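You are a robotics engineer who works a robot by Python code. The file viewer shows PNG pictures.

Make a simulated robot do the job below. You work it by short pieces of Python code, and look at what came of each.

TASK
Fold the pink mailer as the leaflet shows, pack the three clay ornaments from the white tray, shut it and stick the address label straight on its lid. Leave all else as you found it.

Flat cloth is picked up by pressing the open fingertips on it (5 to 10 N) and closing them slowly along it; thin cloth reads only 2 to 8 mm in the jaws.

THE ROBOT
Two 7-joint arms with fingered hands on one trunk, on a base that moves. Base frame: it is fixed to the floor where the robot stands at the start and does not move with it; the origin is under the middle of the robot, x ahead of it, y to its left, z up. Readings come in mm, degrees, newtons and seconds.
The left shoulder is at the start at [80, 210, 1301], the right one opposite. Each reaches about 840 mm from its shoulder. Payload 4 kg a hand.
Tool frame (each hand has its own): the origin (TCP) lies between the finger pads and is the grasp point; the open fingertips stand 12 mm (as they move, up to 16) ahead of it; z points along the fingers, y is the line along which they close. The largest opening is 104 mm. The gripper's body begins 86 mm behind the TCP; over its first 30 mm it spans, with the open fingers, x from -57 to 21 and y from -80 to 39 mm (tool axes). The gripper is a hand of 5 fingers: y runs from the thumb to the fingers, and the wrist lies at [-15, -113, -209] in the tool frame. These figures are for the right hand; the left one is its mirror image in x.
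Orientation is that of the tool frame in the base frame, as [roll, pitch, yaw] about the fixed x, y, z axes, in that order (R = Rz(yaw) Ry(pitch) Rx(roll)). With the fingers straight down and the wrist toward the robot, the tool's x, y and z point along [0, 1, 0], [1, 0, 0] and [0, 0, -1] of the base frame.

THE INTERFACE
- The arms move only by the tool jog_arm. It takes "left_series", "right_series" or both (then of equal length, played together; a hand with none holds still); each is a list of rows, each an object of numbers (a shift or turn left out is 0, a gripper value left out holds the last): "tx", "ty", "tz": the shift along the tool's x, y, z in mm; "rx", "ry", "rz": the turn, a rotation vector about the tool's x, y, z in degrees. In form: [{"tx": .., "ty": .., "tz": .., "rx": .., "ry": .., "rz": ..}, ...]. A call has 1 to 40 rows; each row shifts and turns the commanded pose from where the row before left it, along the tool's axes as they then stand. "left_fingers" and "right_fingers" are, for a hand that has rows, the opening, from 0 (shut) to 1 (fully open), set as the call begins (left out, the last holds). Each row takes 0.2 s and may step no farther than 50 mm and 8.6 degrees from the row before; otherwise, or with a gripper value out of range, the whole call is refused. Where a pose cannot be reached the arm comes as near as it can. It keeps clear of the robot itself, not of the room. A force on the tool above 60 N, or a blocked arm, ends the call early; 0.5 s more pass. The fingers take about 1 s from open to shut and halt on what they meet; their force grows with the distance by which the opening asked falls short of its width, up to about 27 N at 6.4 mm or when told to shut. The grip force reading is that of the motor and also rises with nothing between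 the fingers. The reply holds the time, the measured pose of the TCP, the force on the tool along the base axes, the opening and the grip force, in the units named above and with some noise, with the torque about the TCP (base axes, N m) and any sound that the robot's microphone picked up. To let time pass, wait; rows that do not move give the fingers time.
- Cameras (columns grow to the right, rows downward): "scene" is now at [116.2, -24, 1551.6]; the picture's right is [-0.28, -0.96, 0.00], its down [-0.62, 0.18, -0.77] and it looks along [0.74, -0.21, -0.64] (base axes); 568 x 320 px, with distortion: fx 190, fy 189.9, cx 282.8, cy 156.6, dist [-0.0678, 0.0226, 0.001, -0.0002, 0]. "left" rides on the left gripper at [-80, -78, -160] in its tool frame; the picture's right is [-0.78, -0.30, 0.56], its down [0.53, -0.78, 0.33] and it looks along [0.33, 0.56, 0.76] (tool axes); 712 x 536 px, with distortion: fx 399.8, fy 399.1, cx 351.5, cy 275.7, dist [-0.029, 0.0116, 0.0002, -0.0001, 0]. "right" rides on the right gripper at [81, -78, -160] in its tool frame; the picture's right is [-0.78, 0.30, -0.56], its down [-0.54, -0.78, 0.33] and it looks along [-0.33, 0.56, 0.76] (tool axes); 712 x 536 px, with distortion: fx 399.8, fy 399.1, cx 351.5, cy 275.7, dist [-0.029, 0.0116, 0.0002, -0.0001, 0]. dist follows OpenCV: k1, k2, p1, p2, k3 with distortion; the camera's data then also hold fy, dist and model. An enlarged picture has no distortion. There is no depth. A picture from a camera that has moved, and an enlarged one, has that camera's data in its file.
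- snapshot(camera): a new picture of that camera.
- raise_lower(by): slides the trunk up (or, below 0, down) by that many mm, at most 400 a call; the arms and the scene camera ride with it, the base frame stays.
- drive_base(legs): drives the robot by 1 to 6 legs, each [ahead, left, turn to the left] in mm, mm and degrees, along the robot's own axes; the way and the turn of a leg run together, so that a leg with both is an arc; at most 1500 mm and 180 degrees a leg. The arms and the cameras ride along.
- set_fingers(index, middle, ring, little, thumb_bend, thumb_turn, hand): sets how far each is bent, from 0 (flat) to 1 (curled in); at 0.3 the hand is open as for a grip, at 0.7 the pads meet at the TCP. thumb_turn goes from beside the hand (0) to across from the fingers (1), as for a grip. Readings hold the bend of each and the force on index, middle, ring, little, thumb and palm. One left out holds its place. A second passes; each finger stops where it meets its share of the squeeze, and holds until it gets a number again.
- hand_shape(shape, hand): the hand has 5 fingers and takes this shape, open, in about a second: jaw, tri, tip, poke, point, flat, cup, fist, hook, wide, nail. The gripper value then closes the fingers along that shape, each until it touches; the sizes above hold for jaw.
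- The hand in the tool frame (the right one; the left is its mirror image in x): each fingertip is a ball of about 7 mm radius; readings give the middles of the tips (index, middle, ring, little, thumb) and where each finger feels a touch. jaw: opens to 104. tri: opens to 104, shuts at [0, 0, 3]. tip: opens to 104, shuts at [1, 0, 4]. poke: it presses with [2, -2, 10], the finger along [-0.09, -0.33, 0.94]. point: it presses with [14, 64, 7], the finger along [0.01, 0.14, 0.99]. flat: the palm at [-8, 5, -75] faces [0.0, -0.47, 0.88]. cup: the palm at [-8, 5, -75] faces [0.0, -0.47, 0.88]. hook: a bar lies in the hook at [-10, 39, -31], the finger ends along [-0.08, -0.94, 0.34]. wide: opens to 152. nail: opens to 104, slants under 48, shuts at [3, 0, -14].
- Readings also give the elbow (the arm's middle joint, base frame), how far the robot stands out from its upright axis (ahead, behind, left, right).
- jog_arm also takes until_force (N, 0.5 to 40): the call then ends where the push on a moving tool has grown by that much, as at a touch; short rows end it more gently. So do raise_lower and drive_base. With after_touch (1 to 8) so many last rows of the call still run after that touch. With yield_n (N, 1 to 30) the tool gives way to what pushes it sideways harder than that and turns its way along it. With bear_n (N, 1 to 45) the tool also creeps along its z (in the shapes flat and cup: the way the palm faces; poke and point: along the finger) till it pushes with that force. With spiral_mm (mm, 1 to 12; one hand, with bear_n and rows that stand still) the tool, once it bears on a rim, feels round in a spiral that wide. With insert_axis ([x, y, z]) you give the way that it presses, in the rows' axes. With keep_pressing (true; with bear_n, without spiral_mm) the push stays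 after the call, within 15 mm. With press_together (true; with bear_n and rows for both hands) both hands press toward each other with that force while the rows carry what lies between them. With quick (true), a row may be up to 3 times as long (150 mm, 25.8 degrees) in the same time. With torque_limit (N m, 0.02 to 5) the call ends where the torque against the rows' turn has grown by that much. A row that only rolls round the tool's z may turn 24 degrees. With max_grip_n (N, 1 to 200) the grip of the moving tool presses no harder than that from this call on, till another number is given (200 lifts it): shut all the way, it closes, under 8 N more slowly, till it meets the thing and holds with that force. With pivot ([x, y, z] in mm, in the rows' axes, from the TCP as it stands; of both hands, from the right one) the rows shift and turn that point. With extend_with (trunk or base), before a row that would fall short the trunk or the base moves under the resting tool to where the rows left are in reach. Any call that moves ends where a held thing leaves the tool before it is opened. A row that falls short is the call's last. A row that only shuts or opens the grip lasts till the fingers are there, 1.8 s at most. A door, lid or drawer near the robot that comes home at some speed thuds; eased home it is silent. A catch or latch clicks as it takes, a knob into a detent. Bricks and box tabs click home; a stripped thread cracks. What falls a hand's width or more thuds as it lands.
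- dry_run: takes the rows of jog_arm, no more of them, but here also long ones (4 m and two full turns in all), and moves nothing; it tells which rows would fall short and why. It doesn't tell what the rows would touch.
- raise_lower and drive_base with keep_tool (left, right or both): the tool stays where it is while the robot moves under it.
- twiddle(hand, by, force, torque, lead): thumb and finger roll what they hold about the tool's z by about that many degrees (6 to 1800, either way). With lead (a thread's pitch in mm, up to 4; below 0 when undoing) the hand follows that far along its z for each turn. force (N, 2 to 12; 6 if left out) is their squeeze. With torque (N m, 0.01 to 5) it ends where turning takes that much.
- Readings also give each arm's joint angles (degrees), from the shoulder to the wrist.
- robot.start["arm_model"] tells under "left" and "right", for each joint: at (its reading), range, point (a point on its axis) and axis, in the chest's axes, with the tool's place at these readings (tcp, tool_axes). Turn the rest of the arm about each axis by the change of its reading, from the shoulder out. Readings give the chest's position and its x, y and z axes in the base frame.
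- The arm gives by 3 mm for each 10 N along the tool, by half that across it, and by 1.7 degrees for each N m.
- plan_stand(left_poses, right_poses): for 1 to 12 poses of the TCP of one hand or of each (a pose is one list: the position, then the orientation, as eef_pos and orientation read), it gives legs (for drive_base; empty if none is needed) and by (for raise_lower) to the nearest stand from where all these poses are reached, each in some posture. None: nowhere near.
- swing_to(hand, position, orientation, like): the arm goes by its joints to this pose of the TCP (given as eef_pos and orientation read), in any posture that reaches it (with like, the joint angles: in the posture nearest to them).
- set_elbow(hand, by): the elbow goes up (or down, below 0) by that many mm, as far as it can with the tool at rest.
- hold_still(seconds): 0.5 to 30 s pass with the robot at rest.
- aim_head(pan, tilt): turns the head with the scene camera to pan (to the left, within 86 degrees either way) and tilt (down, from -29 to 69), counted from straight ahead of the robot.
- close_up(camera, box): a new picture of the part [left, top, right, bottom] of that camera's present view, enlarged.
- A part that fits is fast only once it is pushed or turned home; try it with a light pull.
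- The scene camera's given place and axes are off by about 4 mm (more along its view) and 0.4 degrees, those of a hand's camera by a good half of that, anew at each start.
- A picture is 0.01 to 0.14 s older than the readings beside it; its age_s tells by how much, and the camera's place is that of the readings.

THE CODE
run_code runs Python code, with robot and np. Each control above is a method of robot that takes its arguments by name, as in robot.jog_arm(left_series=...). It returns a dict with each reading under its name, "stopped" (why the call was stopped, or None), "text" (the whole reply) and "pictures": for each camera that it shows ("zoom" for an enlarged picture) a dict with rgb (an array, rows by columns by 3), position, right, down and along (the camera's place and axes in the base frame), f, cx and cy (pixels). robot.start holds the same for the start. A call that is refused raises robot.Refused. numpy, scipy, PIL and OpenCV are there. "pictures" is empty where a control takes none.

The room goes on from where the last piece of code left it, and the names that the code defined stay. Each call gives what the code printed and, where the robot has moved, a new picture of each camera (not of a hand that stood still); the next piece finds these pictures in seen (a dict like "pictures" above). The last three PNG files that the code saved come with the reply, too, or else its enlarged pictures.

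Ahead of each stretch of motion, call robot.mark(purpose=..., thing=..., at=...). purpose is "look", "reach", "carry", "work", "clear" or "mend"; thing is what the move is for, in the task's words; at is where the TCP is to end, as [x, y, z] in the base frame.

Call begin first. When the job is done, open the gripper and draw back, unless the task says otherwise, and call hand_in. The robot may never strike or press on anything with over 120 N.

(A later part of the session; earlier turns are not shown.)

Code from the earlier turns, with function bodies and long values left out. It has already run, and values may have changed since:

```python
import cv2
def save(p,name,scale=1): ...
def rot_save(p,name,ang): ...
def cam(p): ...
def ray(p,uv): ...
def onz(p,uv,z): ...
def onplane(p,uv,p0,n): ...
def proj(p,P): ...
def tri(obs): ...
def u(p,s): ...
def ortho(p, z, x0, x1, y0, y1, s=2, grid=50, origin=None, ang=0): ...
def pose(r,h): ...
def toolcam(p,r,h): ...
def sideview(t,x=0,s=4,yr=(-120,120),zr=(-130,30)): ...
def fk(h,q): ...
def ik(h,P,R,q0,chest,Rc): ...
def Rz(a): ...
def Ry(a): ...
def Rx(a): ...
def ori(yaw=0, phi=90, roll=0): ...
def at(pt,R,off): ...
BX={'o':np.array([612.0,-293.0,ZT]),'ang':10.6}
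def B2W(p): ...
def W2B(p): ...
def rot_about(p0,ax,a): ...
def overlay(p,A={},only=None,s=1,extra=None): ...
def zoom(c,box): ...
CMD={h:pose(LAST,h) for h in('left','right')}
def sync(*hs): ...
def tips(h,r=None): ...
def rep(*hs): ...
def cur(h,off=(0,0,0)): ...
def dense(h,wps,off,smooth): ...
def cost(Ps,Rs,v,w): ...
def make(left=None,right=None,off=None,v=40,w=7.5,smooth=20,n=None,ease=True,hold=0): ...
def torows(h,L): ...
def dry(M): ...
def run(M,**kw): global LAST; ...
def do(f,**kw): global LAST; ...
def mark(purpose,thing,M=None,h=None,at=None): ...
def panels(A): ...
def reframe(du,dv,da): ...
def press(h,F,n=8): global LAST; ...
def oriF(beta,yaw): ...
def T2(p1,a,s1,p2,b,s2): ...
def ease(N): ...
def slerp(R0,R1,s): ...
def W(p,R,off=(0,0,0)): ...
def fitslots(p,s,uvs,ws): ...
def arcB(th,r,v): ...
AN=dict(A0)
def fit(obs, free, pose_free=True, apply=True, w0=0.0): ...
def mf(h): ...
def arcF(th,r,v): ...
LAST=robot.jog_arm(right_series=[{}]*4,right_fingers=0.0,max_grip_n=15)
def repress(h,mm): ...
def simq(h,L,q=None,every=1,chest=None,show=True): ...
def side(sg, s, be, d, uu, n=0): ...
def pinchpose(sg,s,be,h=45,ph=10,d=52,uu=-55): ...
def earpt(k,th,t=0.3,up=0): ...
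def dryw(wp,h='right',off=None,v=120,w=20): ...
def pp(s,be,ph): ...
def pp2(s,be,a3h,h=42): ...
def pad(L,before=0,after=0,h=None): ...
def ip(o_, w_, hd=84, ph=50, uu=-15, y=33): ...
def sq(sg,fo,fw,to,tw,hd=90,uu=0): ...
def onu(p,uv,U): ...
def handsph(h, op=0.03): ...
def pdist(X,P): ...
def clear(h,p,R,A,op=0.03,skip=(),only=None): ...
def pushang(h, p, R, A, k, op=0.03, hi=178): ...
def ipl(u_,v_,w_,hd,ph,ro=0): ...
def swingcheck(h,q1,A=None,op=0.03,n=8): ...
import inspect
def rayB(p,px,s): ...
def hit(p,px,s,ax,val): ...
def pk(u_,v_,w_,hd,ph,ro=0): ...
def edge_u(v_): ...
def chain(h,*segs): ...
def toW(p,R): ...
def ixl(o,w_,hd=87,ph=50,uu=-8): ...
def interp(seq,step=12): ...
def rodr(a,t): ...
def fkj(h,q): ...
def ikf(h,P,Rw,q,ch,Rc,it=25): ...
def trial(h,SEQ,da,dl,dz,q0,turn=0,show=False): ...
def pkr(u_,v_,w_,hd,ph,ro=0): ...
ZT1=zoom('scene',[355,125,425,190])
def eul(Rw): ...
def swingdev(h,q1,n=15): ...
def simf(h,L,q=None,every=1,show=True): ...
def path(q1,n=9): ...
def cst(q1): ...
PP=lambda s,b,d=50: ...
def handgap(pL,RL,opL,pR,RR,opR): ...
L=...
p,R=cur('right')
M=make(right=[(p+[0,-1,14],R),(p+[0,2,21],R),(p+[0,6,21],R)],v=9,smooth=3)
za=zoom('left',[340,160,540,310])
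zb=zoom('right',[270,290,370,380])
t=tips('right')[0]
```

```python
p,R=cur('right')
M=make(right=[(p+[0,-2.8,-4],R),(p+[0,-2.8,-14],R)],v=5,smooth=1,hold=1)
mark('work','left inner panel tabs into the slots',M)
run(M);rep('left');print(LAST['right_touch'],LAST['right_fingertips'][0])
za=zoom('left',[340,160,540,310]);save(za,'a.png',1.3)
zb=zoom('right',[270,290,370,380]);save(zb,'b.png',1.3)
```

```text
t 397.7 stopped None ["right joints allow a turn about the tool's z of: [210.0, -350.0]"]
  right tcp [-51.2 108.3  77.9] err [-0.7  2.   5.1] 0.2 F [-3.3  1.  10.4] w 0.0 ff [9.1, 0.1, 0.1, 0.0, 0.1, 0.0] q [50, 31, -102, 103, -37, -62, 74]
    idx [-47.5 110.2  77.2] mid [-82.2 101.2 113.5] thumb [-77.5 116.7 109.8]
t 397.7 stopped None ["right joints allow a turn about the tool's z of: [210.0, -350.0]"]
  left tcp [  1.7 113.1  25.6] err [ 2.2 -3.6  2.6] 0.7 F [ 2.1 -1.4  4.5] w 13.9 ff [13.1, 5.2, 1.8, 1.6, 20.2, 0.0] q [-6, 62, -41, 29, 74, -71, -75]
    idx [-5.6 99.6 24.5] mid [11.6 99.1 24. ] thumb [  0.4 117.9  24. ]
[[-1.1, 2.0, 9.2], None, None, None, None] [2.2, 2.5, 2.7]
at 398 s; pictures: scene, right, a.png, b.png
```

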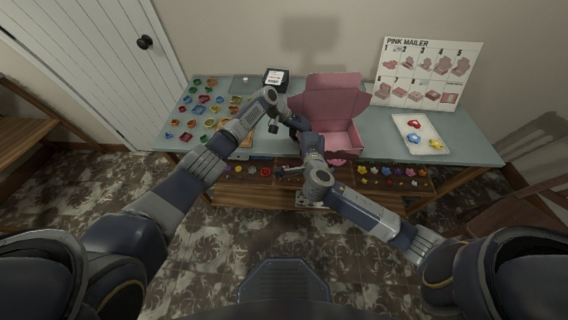

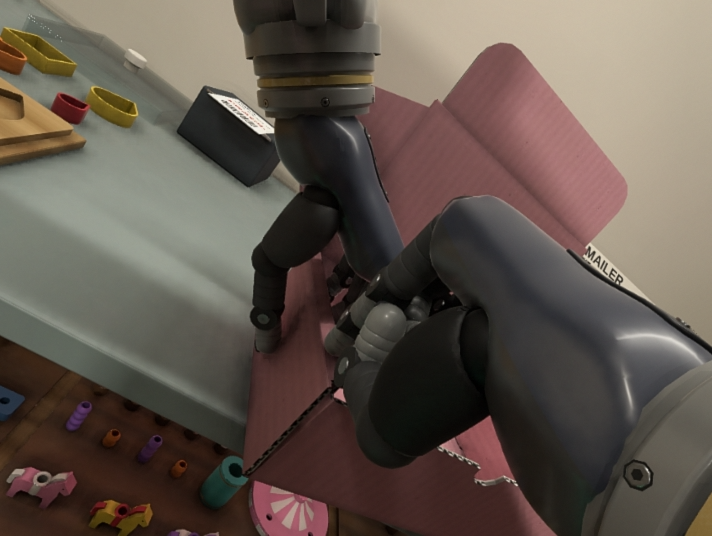

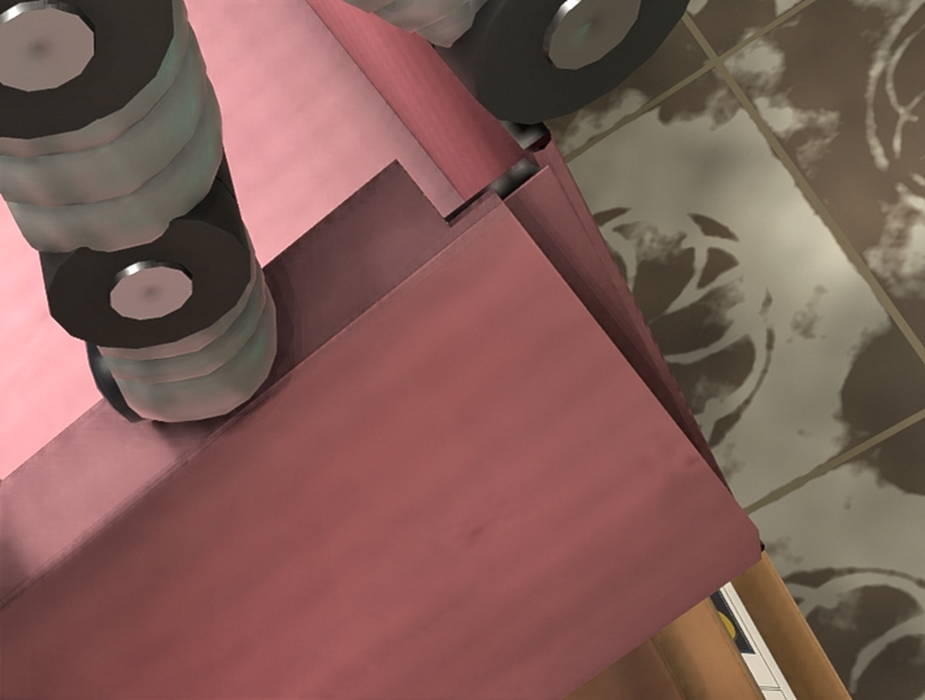

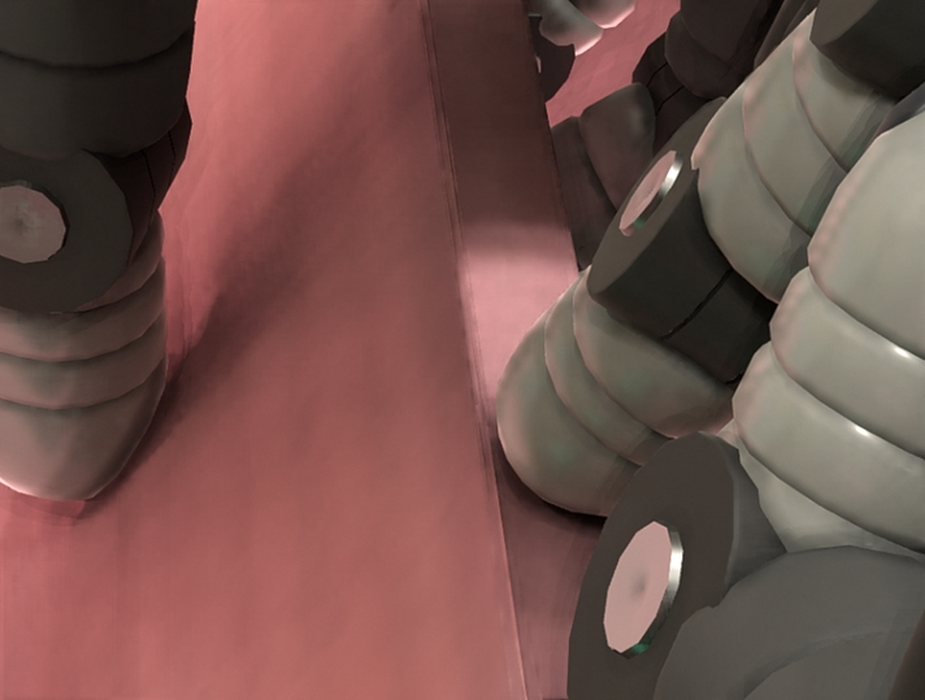

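```python
p,R=cur('right')
M=make(right=[(p+[-2,-0.5,-14],R)],v=3,smooth=0,hold=2)
run(M);rep('left');print(LAST['right_touch'],LAST['right_fingertips'][0])
za=zoom('left',[340,160,540,310]);save(za,'a.png',1.3)
```

```text
t 399.8 stopped None ["right joints allow a turn about the tool's z of: [280.0, -340.0]"]
  right tcp [-54.5 108.8  75.3] err [-2.   3.1 16.5] 1.7 F [-5.3  1.8 28.9] w 0.0 ff [29.7, 0.0, 0.1, 0.0, 0.0, 0.1] q [51, 31, -104, 103, -40, -61, 77]
    idx [-48.  109.5  75.4] mid [-86.4 101.6 110.1] thumb [-81.7 117.2 106.5]
t 399.8 stopped None ["right joints allow a turn about the tool's z of: [280.0, -340.0]"]
  left tcp [  0.3 114.   27.4] err [ 0.7 -2.7  4.4] 0.7 F [ 6.  -2.2  4.5] w 13.1 ff [13.4, 5.4, 1.7, 2.2, 20.2, 0.0] q [-6, 62, -41, 29, 74, -71, -75]
    idx [ -7.  100.4  26.2] mid [10.2 99.9 25.8] thumb [  0.2 118.   27. ]
[[-1.4, 5.9, 9.5], None, None, None, None] [1.1, 5.2, 3.8]
at 400 s; pictures: scene, right, a.png
```

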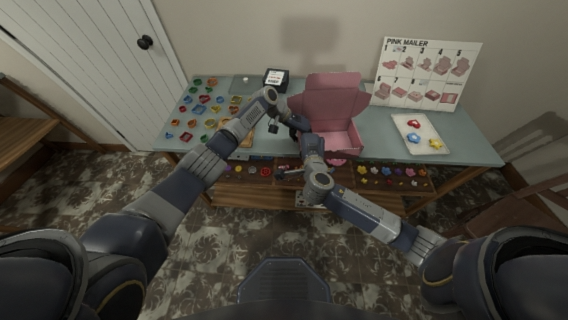

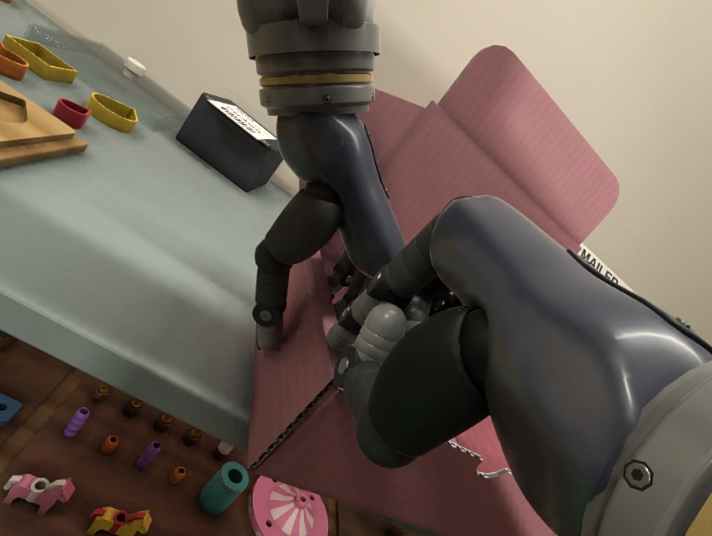

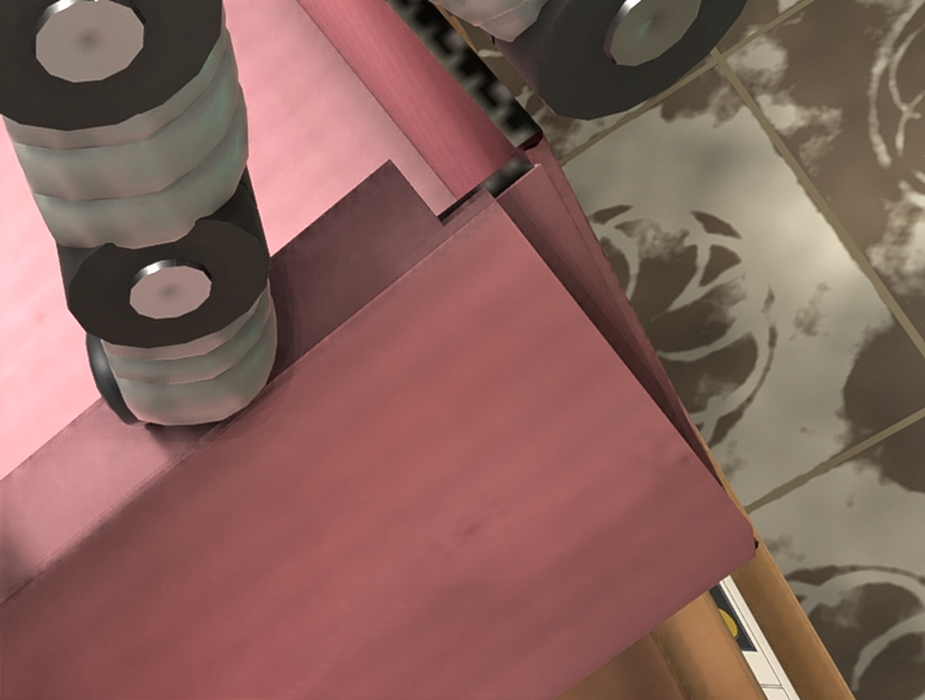

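```python
run({'left':[CMD['left']]*3},left_fingers=0.17);rep('right');print(LAST['left_touch'],LAST['right_touch'])
za=zoom('left',[340,160,540,310]);save(za,'a.png',1.3)
```

```text
t 401.7 stopped None ["left joints allow a turn about the tool's z of: [10.0, -150.0]", 'heard: click, click']
  left tcp [  0.  113.9  27.9] err [ 0.5 -2.8  4.9] 0.7 F [-0.  -2.5 -0.7] w 15.9 ff [1.9, 0.5, 0.1, 0.0, 0.4, 0.0] q [-7, 62, -41, 28, 74, -71, -75]
    idx [-9.  99.1 24.4] mid [ 9.4 97.6 25.7] thumb [  0.1 123.1  27. ]
t 401.7 stopped None ["left joints allow a turn about the tool's z of: [10.0, -150.0]", 'heard: click, click']
  right tcp [-53.2 108.4  75.9] err [-0.6  2.7 17.1] 1.4 F [-2.7  1.  28.8] w 0.0 ff [29.5, 0.1, 0.1, 0.0, 0.0, 0.1] q [51, 31, -104, 102, -39, -61, 77]
    idx [-51.2 110.6  73.7] mid [-84.8 101.1 110.9] thumb [-80.1 116.6 107.3]
[[-6.8, 10.6, 4.4], [10.1, 8.1, 2.9], None, None, [-0.6, 0.2, 1.6]] [[-0.9, 0.5, 9.0], None, None, None, None]
at 402 s; pictures: scene, a.png
```

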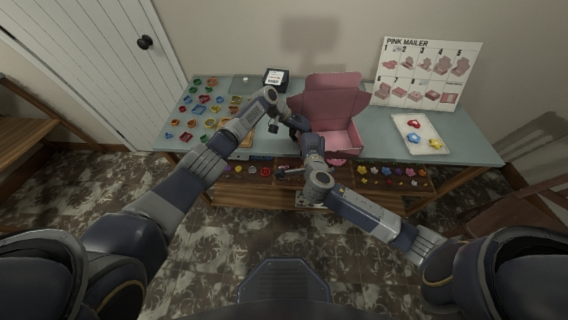

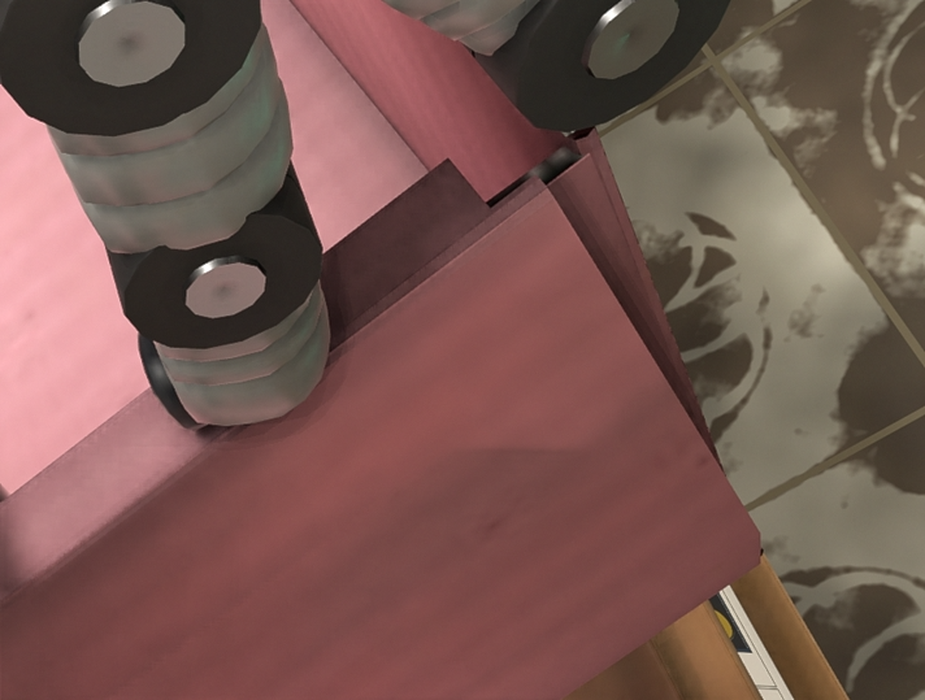

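```python
pr_,Rr=cur('right');p,R=cur('left')
MR=make(right=[(pr_+[-2,0,45],Rr),(np.array([-95,70,135.]),ori(0,60)),(np.array([-120,-40,150.]),ori(0,68))],v=34,smooth=12)
ML=make(left=[(p+[3,-1,4.5],R),(p+[58,-6,4.5],Rz(-9)@R)],v=11,smooth=3)
n=max(len(MR['right']),len(ML['left'])+4)
simf('left',ML['left'],every=3)
M1={'right':MR['right'][:3],'left':[CMD['left']]*3}
mark('clear','left side wall of the mailer',MR)
run({'right':MR['right'][:3]})
n=max(len(MR['right'])-3,len(ML['left'])+1)
M={'right':pad(MR['right'][3:],0,n-len(MR['right'])+3,'right'),'left':pad(ML['left'],1,n-1-len(ML['left']),'left')}
mark('carry','pink mailer, back onto the table',M,'left')
run(M,left_fingers=0.0)
zc=zoom('scene',[270,60,385,165]);save(zc,'c.png',2.4)
```

```text
0 [  3. 116.  27.] [-8, 64, -40, 26, 75, -71, -76] e 0.2 elbow [-234.  385.  246.]
3 [ 34. 113.  27.] [-11, 68, -36, 15, 74, -71, -86] e 17.5 elbow [-227.  367.  266.]
6 [ 58. 111.  27.] [-12, 68, -27, 15, 65, -70, -90] e 37.3 elbow [-230.  360.  263.]
t 403.2 stopped None ["right joints allow a turn about the tool's z of: [220.0, -70.0]"]
  right tcp [-79.7  83.9 123.5] err [0.  0.4 0.3] 0.1 F [ 0.8 -1.3 -0.8] w 0.0 ff [0.0, 0.1, 0.1, 0.1, 0.0, 0.1] q [57, 37, -103, 117, -23, -66, 64]
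    idx [-78.3  86.9 120.5] mid [-108.    75.5  161. ] thumb [-104.3   91.2  157. ]
t 404.9 stopped None ['left hand out of reach, approached as far as the arm can: row 5 (row 5: joint 4 at its end (1 is at the shoulder); short by 11.0 mm and 2.0 degrees)', "left joints allow a turn about the tool's z of: [0.0, -150.0]", "right joints allow a turn about the tool's z of: [70.0, -40.0]"]
  right tcp [-120.3  -41.3  151.3] err [-0.3 -1.3  1.3] 0.2 F [-0.1 -0.4  0.5] w 0.0 ff [0.0, 0.0, 0.1, 0.0, 0.0, 0.0] q [83, 59, -101, 127, 17, -57, 50]
    idx [-120.3  -39.6  148.1] mid [-141.3  -50.5  193.2] thumb [-138.8  -34.7  188.7]
  left tcp [ 25.4 111.8  27. ] err [-32.2   1.1  -0.5] 5.5 F [ 0.2  0.  -0.1] w 8.0 ff [13.3, 6.4, 1.7, 0.0, 21.6, 0.1] q [-15, 74, -37, 2, 79, -71, -91]
    idx [ 16.9 101.8  24.9] mid [ 34.7 102.   24.3] thumb [ 24.4 120.   25.4]
at 405 s; pictures: scene, right, left, c.png
```

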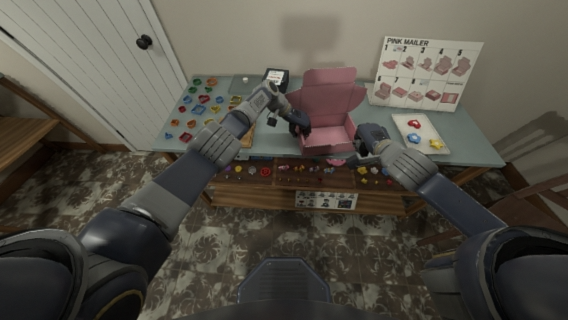

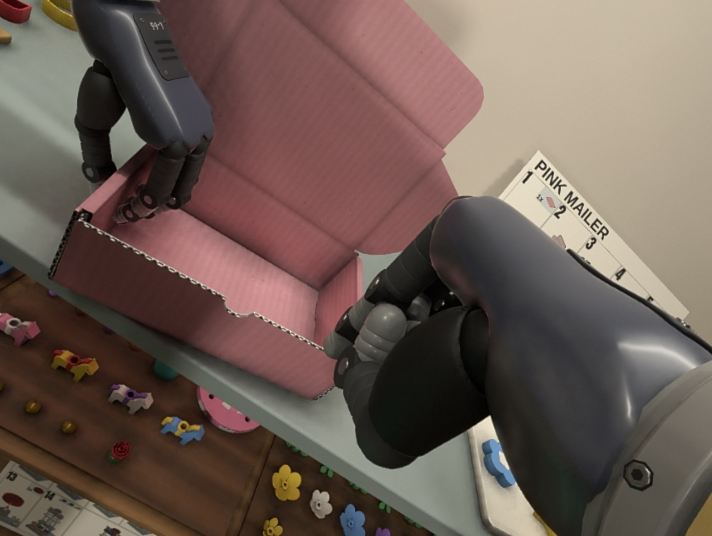

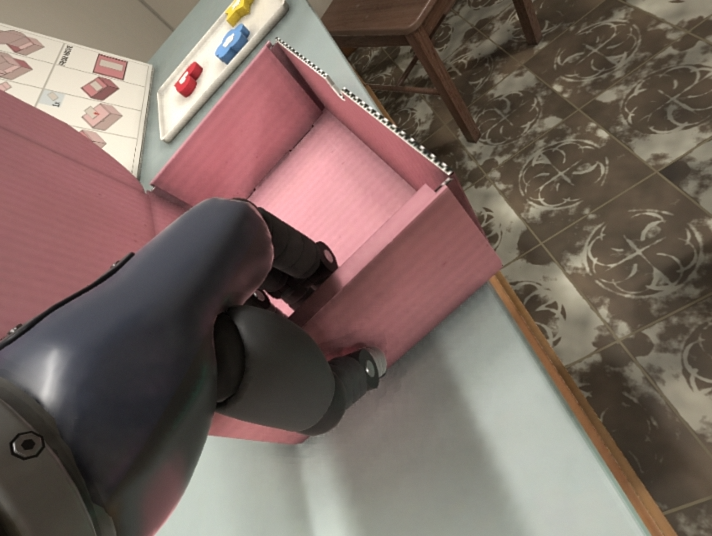

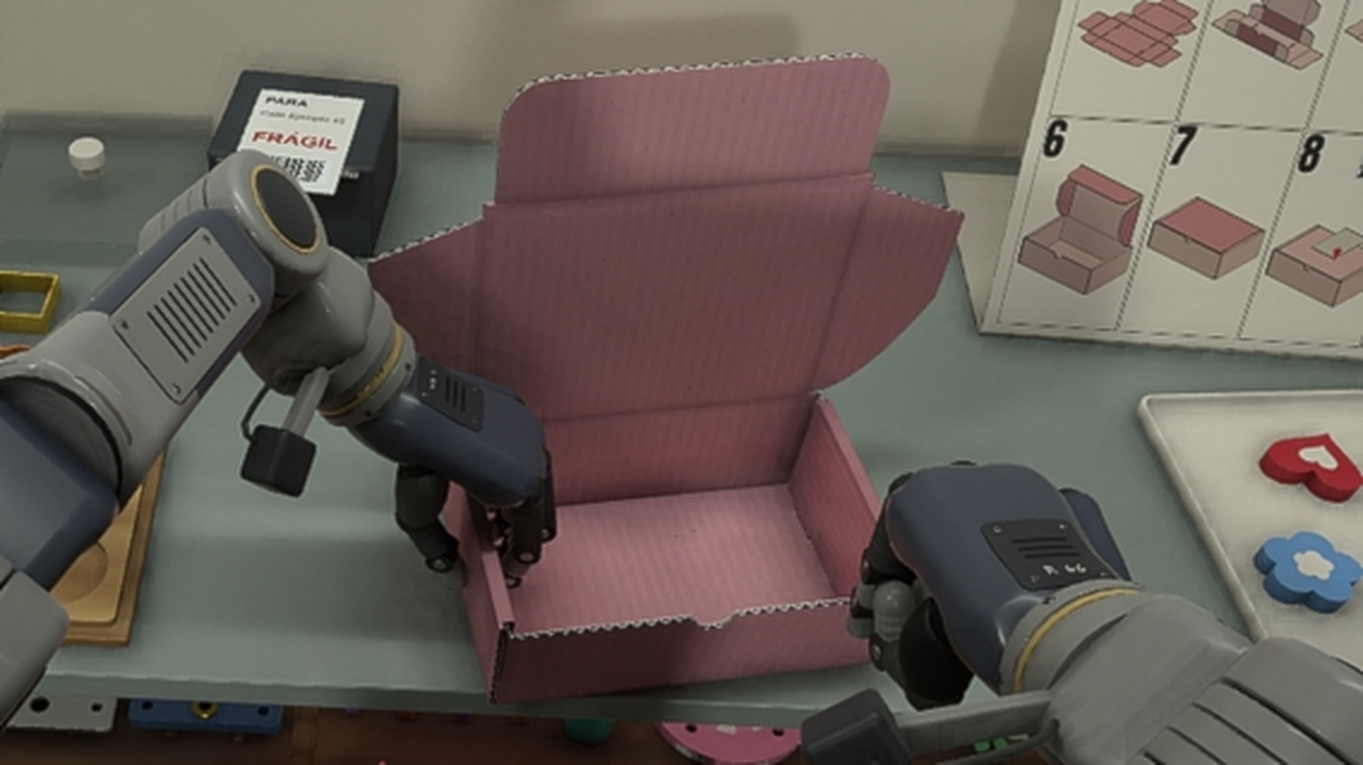

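```python
mark('carry','pink mailer, back onto the table',at=LAST['left_eef_pos'])
do('drive_base',legs=[[104,-154,-3.1]],keep_tool='left');sync('left');sync('right');rep()
print(LAST['robot x, y, heading'])
zc=zoom('scene',[205,65,365,200]);save(zc,'c.png',2.4)
```

```text
t 409.4 stopped None []
  left tcp [ 24.4 112.7  27.4] err [0. 0. 0.] 0.0 F [-0.1 -0.3 -0.7] w 8.2 ff [14.0, 6.9, 3.3, 0.0, 23.9, 0.1] q [29, 42, -44, 69, 67, -91, -75]
    idx [ 17.1 104.1  25.3] mid [ 34.4 102.4  25.2] thumb [ 25.4 121.5  24.3]
  right tcp [ -43.7 -226.7  153. ] err [0. 0. 0.] 0.0 F [-0.4 -1.  -0.6] w 0.0 ff [0.0, 0.1, 0.0, 0.0, 0.0, 0.0] q [83, 59, -101, 127, 17, -57, 50]
    idx [ -43.6 -225.   149.8] mid [ -65.1 -234.7  194.9] thumb [ -61.8 -219.1  190.4]
[44.7, -400.3, 10.0]
at 409 s; pictures: scene, right, c.png
```

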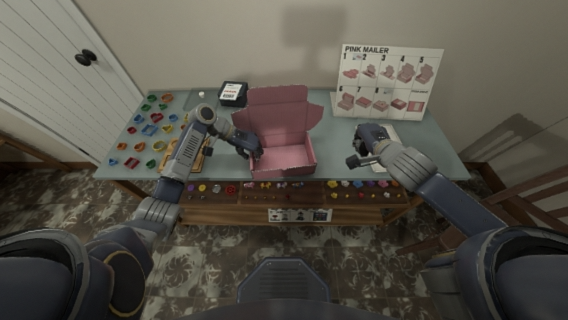

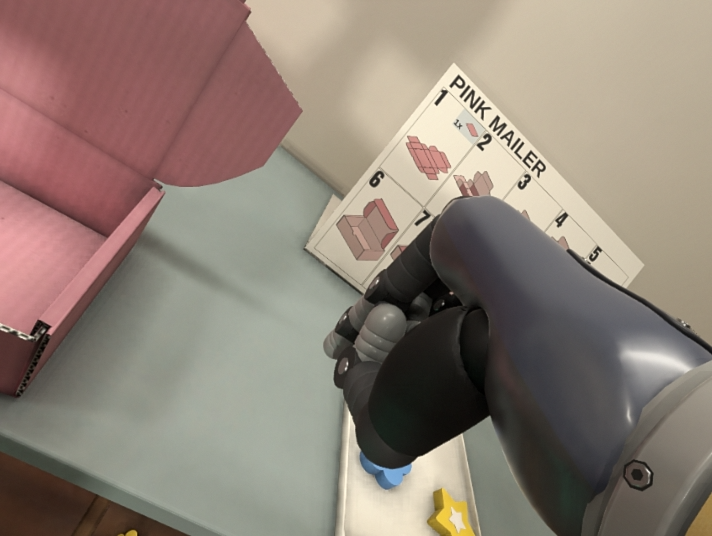

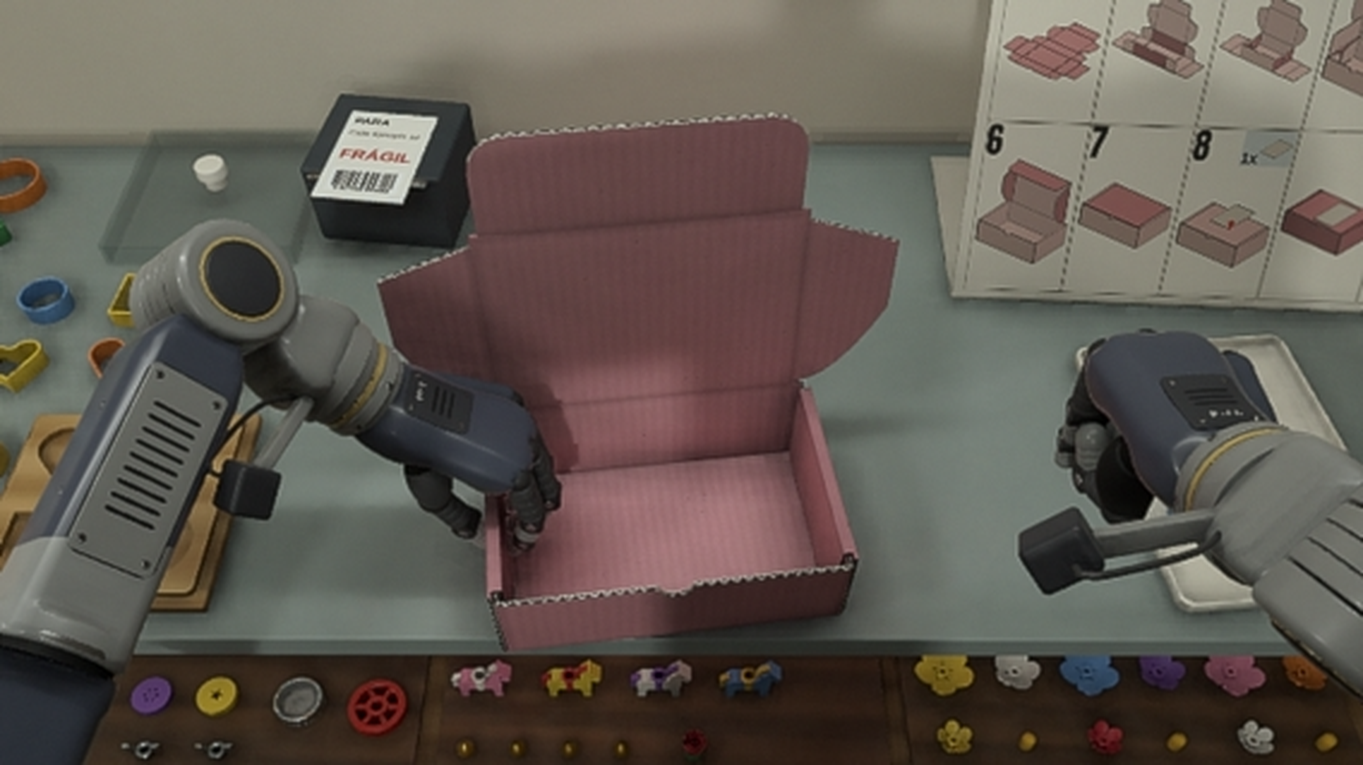

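```python
pr=seen['right'];AN.update(s1l=81,s2l=99)
obs=[(zc,2.4,'f',2,(497,603)),(zc,2.4,'f',3,(852,566)),(zc,2.4,'b',3,(803,384)),(zc,2.4,'lid',2,(472,237)),(zc,2.4,'lid',3,(810,210)),(zc,2.4,'sl',0,(504,648)),(zc,2.4,'sr',0,(843,613)),(zc,2.4,'wl',5,(379,282)),(zc,2.4,'wr',5,(898,240)),(pr,1,'sr',0,(19,396)),(pr,1,'sr',1,(47,330)),(pr,1,'sr',2,(163,191)),(pr,1,'wr',5,(302,110))]
fit(obs,['f','b','lid','wl','wr'])
print(BX,[round(edge_u(v_),1) for v_ in(-112,0,112)])
p,R=cur('left');t=tips('left');piv=(t[0]+t[4])/2;piv[2]=0
da=10.2-BX['ang'];du=edge_u(112)+71+26
M=make(left=[(piv+Rz(da)@(p-piv)+Rz(da)@[du,0,0],Rz(da)@R)],v=10,w=2.5,smooth=0);print(da,du,len(M['left']));simf('left',M['left'],every=3)
```

```text
pose [27.2  1.   0.6] {'f': 84.1, 'b': 87.6, 'lid': -4.0, 'wl': -1.6, 'wr': -0.6} res [0.1 0.5 0.5 0.7 0.3 1.9 2.9 0.6 1.2 0.3 1.  1.  1.8]
{'o': array([ 555.3, -303.6,  823. ]), 'ang': np.float64(17.042147767221124)} [np.float64(-93.1), np.float64(-79.8), np.float64(-66.4)]
-6.842147767221125 30.643959492255348 5
0 [  3. 111.  27.] [27, 43, -44, 66, 68, -91, -77] e 0.3 elbow [-237.  339.  163.]
3 [ 26. 108.  27.] [23, 49, -43, 56, 71, -91, -84] e 0.0 elbow [-208.  330.  186.]
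4 [ 29. 108.  27.] [22, 50, -43, 54, 72, -91, -85] e 0.1 elbow [-205.  328.  189.]
at 409 s; pictures: none, as the robot has not moved
```

```python
mark('carry','pink mailer, back onto the table',M)
run(M)
d=piv-Rz(da)@piv+Rz(da)@[du,0,0];reframe(d[0],d[1],da)
def HS(sg,h,pitch=0): return Rz(-sg*h)@Ry(pitch)@Rx(-sg*90)@ori(0,0)
print(HS(1,70).round(2),HS(-1,70,15).round(2))
p,R=cur('left');print(p)
M=make(left=[(p+[0,0,70],R),(p+[-15,30,115],ori(-85,72,-10)),(np.array([-20,240,165.]),HS(1,62,15))],v=36,w=8.3,smooth=14)
M['left']=pad(M['left'],2,0,'left')
Q=simf('left',M['left'],show=False)
for (P,Rw),q in list(zip(M['left'],Q))[2:]:
    print(W2B(P).round(0),q.round().astype(int).tolist(),sorted(clear('left',W2B(P),Rz(BX['ang']).T@Rw,AN,0.4).items(),key=lambda x:x[1][0])[:2])
```

```text
t 411.5 stopped None ["left joints allow a turn about the tool's z of: [80.0, -180.0]"]
  left tcp [ 27.2 106.4  28.2] err [-1.6 -1.3  0.8] 0.2 F [ 0.5 -0.9 -0.9] w 7.4 ff [14.2, 5.6, 4.5, 0.3, 24.7, 0.1] q [23, 50, -42, 55, 71, -92, -84]
    idx [ 14.9 100.3  27.3] mid [33.7 95.4 25.7] thumb [ 30.3 116.   25.6]
[[ 0.   0.9  0.3]
 [ 0.   0.3 -0.9]
 [-1.   0.  -0. ]] [[ 0.1  0.9  0.3]
 [ 0.2 -0.3  0.9]
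 [ 1.   0.  -0.3]]
[ -1.6 111.7  27.4]
[ -2. 112.  47.] [22, 51, -42, 56, 72, -93, -83] [('s2l', (13.7, 0)), ('fl', (17.2, 0))]
[ -2. 112.  81.] [23, 54, -41, 59, 73, -96, -79] [('s1l', (15.0, 0)), ('s2l', (15.0, 0))]
[ -5. 119. 109.] [24, 54, -38, 61, 76, -99, -74] [('wl', (32.2, 39)), ('s1l', (32.2, 0))]
[-11. 130. 125.] [27, 53, -35, 61, 80, -100, -70] [('wl', (35.2, 39)), ('lid', (39.2, 28))]
[-15. 140. 139.] [29, 52, -32, 62, 82, -101, -65] [('wl', (39.8, 28)), ('lid', (40.9, 28))]
[-17. 148. 144.] [31, 49, -30, 63, 84, -100, -60] [('wl', (37.0, 28)), ('lid', (44.6, 28))]
[-17. 155. 145.] [33, 47, -28, 65, 85, -98, -56] [('wl', (33.6, 28)), ('lid', (52.1, 26))]
[-17. 162. 147.] [35, 44, -26, 66, 86, -97, -51] [('wl', (31.4, 28)), ('lid', (61.4, 26))]
[-18. 169. 149.] [37, 41, -24, 68, 86, -94, -46] [('wl', (33.9, 28)), ('lid', (72.7, 18))]
[-18. 176. 150.] [38, 38, -23, 71, 86, -92, -41] [('wl', (41.0, 26)), ('lid', (81.6, 18))]
[-18. 183. 152.] [40, 34, -21, 73, 86, -90, -36] [('wl', (49.7, 26)), ('lid', (90.5, 10))]
[-18. 190. 153.] [42, 31, -20, 76, 86, -87, -30] [('wl', (58.8, 18)), ('lid', (99.0, 10))]
[-18. 196. 155.] [43, 27, -19, 79, 85, -84, -25] [('wl', (66.8, 18)), ('sl', (105.5, 32))]
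[-19. 203. 157.] [44, 24, -18, 83, 84, -81, -19] [('wl', (73.9, 10)), ('sl', (110.0, 32))]
[-19. 210. 158.] [45, 20, -17, 86, 82, -78, -13] [('wl', (81.7, 2)), ('sl', (114.6, 32))]
[-19. 217. 160.] [46, 17, -16, 90, 80, -74, -7] [('wl', (87.7, 0)), ('sl', (119.5, 32))]
[-19. 224. 161.] [47, 13, -15, 94, 77, -71, 0] [('wl', (93.6, 0)), ('sl', (124.6, 32))]
[-20. 231. 163.] [47, 10, -15, 97, 73, -67, 8] [('wl', (100.4, 0)), ('table', (123.1, 24))]
[-20. 237. 164.] [47, 8, -14, 101, 69, -64, 15] [('wl', (106.9, 0)), ('table', (121.3, 24))]
[-20. 240. 165.] [47, 6, -14, 102, 67, -63, 19] [('wl', (110.0, 0)), ('table', (120.6, 24))]
at 411 s; pictures: scene, left
```

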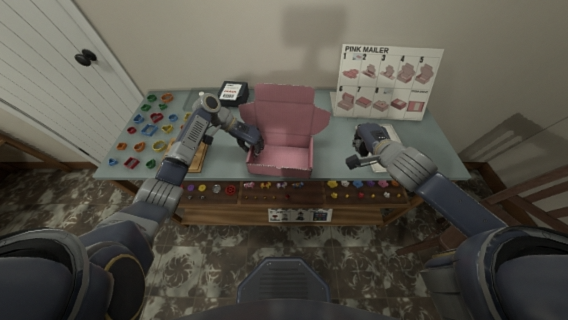

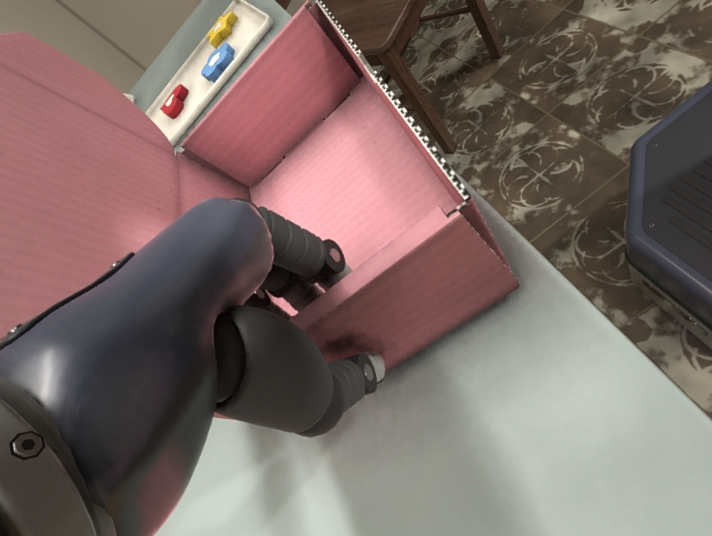

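```python
ZT2=zoom('left',[140,0,290,130]);save(ZT2,'a.png',1.5)
ZT3=zoom('right',[330,420,490,536]);save(ZT3,'b.png',1.5)
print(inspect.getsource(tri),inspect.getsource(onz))
```

```text
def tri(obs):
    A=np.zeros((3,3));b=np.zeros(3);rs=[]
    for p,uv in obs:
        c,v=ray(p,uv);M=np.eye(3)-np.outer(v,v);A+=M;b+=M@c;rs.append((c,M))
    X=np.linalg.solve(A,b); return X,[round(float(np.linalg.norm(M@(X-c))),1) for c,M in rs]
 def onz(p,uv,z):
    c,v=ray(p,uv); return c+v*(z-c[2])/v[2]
at 411 s; pictures: a.png, b.png
```

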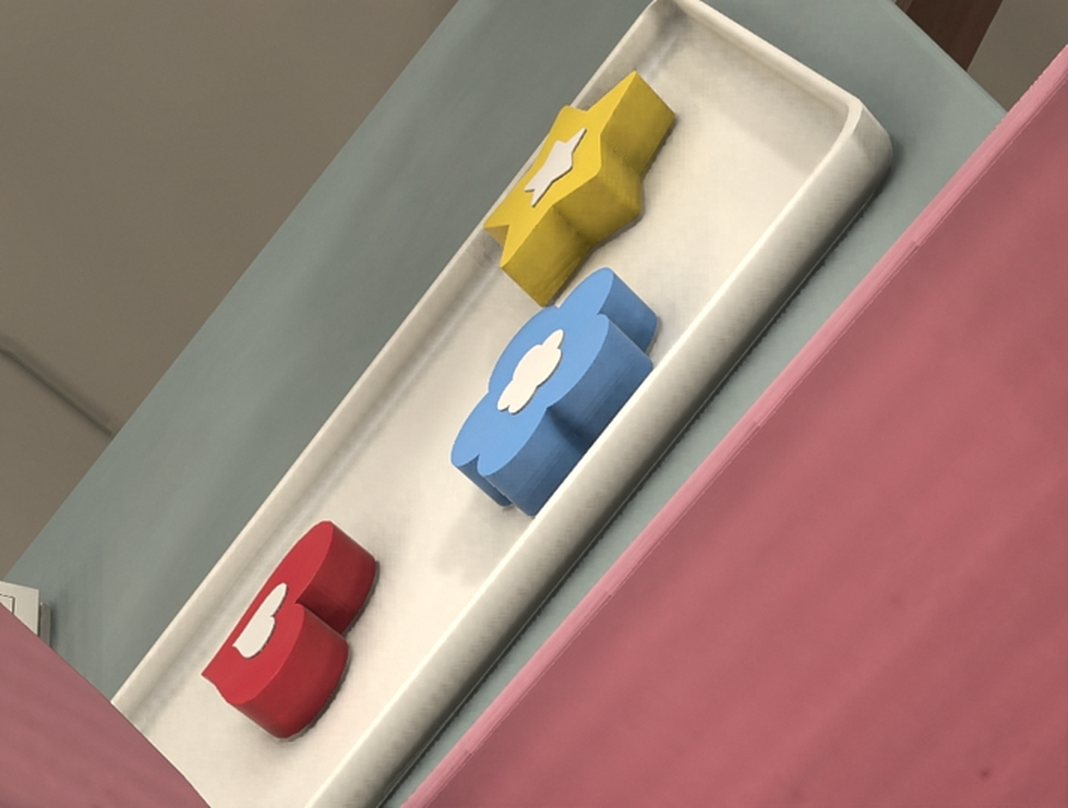

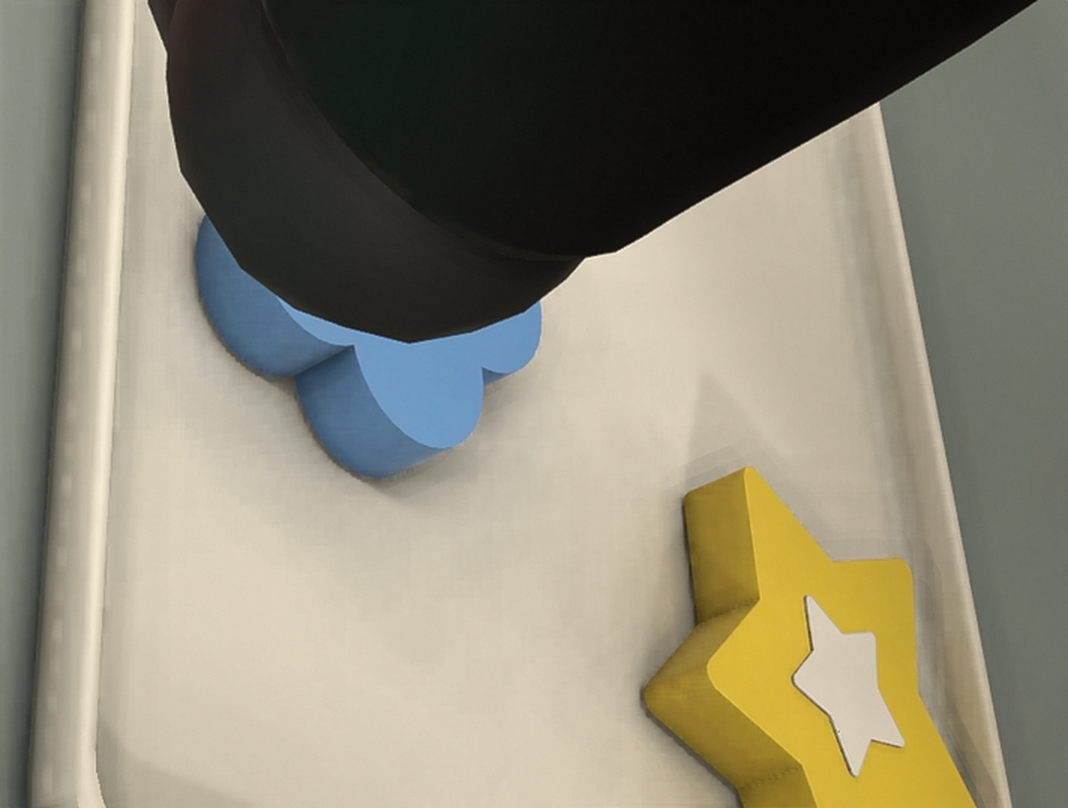

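```python
print(tri([(ZT1,u((586,330),1.6)),(ZT2,u((555,167),1.5)),(ZT3,u((846,682),1.5))]))
print(tri([(ZT1,u((394,283),1.6)),(ZT2,u((531,372),1.5))]))
print('tip top',tri([(ZT2,u((501,263),1.5)),(ZT3,u((749,467),1.5)),(ZT1,u((533,291),1.6))]),'bot',tri([(ZT2,u((543,305),1.5)),(ZT3,u((686,492),1.5))]))
print('rim',tri([(ZT1,u((372,443),1.6)),(ZT2,u((855,103),1.5))]))
def topview(p,x0,x1,y0,y1,z,s=4):
    X,Y=np.meshgrid(np.arange(x1,x0,-1/s),np.arange(y1,y0,-1/s),indexing='ij')
    uv=proj(p,np.c_[X.ravel(),Y.ravel(),np.full(X.size,z)]).reshape(X.shape+(2,)).astype(np.float32)
    im=cv2.remap(p['rgb'].astype(np.uint8),uv[...,0],uv[...,1],cv2.INTER_CUBIC)
    for x in range(int(np.ceil(x0/20)*20),int(x1),20): cv2.line(im,(0,int((x1-x)*s)),(im.shape[1],int((x1-x)*s)),(0,0,0),1);cv2.putText(im,str(x),(2,int((x1-x)*s)-2),0,.4,(255,255,0))
    for y in range(int(np.ceil(y0/20)*20),int(y1),20): cv2.line(im,(int((y1-y)*s),0),(int((y1-y)*s),im.shape[0]),(0,0,0),1);cv2.putText(im,str(y),(int((y1-y)*s)+2,12),0,.4,(255,255,0))
    return im
save(topview(ZT1,570,810,-850,-620,842),'a.png')
```

```text
(array([ 638.4, -769.1,  839.2]), [2.3, 2.7, 1.6])
(array([ 650.3, -680.9,  839.3]), [1.9, 1.9])
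tip top (array([ 657.6, -747.7,  839.8]), [2.3, 1.1, 1.9]) bot (array([ 656.1, -745.2,  828.1]), [1.4, 1.4])
rim (array([ 557.6, -661.4,  835.5]), [1.9, 1.9])
at 411 s; pictures: a.png
```

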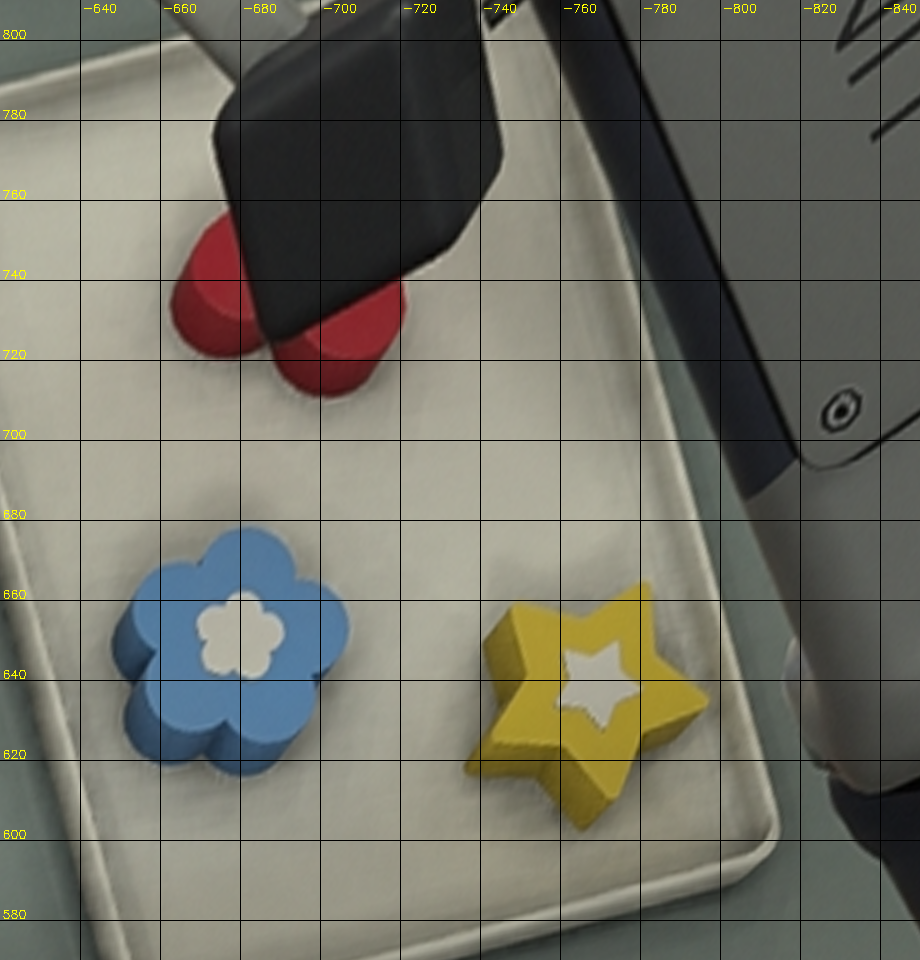

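```python
def WB(P,Rw): return (W2B(np.array(P,float)),Rz(BX['ang']).T@Rw)
mark('reach','blue flower ornament',at=[651,-680,838])
do('hand_shape',shape='tri',hand='right');rep('right');print(LAST['right_fingertips'],LAST['right_bend'])
```

```text
t 412.4 stopped None []
  right tcp [ -63.  -232.9  152.8] err [ 0.2 -0.2 -0.2] 0.0 F [-0.3  0.5  0.3] w 92.7 ff [0.0, 0.0, 0.1, 0.0, 0.1, 0.0] q [83, 59, -101, 127, 17, -57, 50]
    idx [ -13.2 -224.1  167.9] mid [ -12.5 -239.8  168. ] thumb [-114.8 -235.5  130. ]
[[6.0, 52.3, 4.7], [-9.8, 52.1, 4.6], [-24.7, -7.0, -54.7], [-37.5, -8.5, -62.0], [0.4, -56.6, 1.8]] [0.33, 0.35, 0.95, 0.96, 0.36, 0.98]
at 413 s; pictures: scene, right
```

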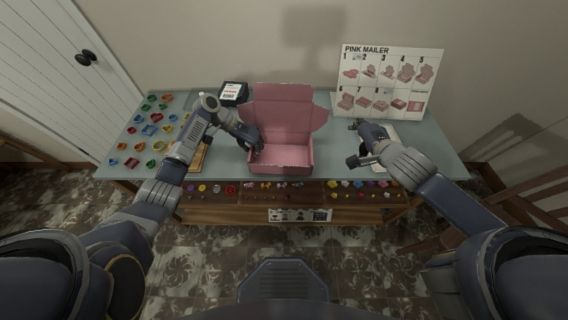

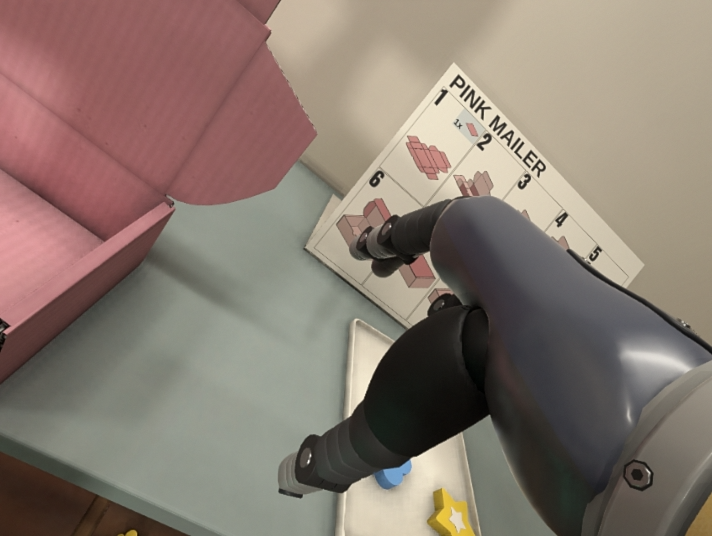

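```python
p,R=cur('left')
ML=make(left=[(p+[0,0,70],R),(p+[-15,30,115],ori(-85,72,-10)),(np.array([-20,240,165.]),HS(1,62,15))],v=36,w=8.3,smooth=14)
ML['left']=pad(ML['left'],2,0,'left');n=len(ML['left'])
def gw(x,y,z,hd): return WB([x,y,z],Rz(hd)@ori(0,90))
MR=make(right=[gw(630,-660,935,-2),gw(651.5,-679.5,880,-4)],n=14,smooth=20)
simf('right',MR['right'],every=4)
M={'left':ML['left'],'right':pad(MR['right'],0,n-14,'right')}
run(M,left_fingers=0.42,right_fingers=0.68);print(LAST['right_fingertips'])
ZF=zoom('right',[190,250,430,480]);save(ZF,'a.png',1.3)
```

```text
0 [ -60. -241.  151.] [82, 60, -99, 125, 20, -57, 50] e 0.0 elbow [-443. -475.  246.]
4 [ -35. -298.  133.] [78, 67, -93, 113, 35, -60, 47] e 0.0 elbow [-421. -487.  276.]
8 [ -10. -354.  113.] [72, 72, -90, 98, 48, -62, 42] e 0.0 elbow [-393. -490.  298.]
12 [   9. -383.   63.] [70, 68, -92, 87, 46, -57, 39] e 0.0 elbow [-384. -481.  280.]
13 [  11. -386.   57.] [70, 68, -92, 86, 45, -56, 39] e 0.1 elbow [-384. -480.  278.]
t 419.4 stopped None ["left joints allow a turn about the tool's z of: [170.0, -160.0]", "right joints allow a turn about the tool's z of: [140.0, -120.0]"]
  left tcp [-23.1 241.  166.7] err [-3.1  1.   1.7] 0.2 F [-0.2 -1.4 -0.2] w 44.5 ff [0.0, 0.0, 0.0, 0.1, 0.0, 0.0] q [46, 6, -12, 103, 67, -64, 19]
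    idx [  5.2 250.2 171. ] mid [  2.5 254.1 155.1] thumb [-48.7 225.3 167. ]
  right tcp [  10.  -387.2   55.5] err [-0.8 -1.5 -1.5] 0.2 F [-1.5  0.4  0.3] w 70.9 ff [0.0, 0.0, 0.0, 0.0, 0.1, 0.0] q [70, 67, -92, 87, 45, -56, 40]
    idx [  52.4 -388.7   51.4] mid [  48.2 -406.2   50.9] thumb [ -31.4 -375.9   52.5]
[[9.1, 41.4, 4.0], [-8.9, 41.7, 4.5], [-24.7, -7.0, -54.7], [-36.2, -8.8, -62.4], [0.6, -42.9, 3.1]]
at 419 s; pictures: scene, right, left, a.png
```

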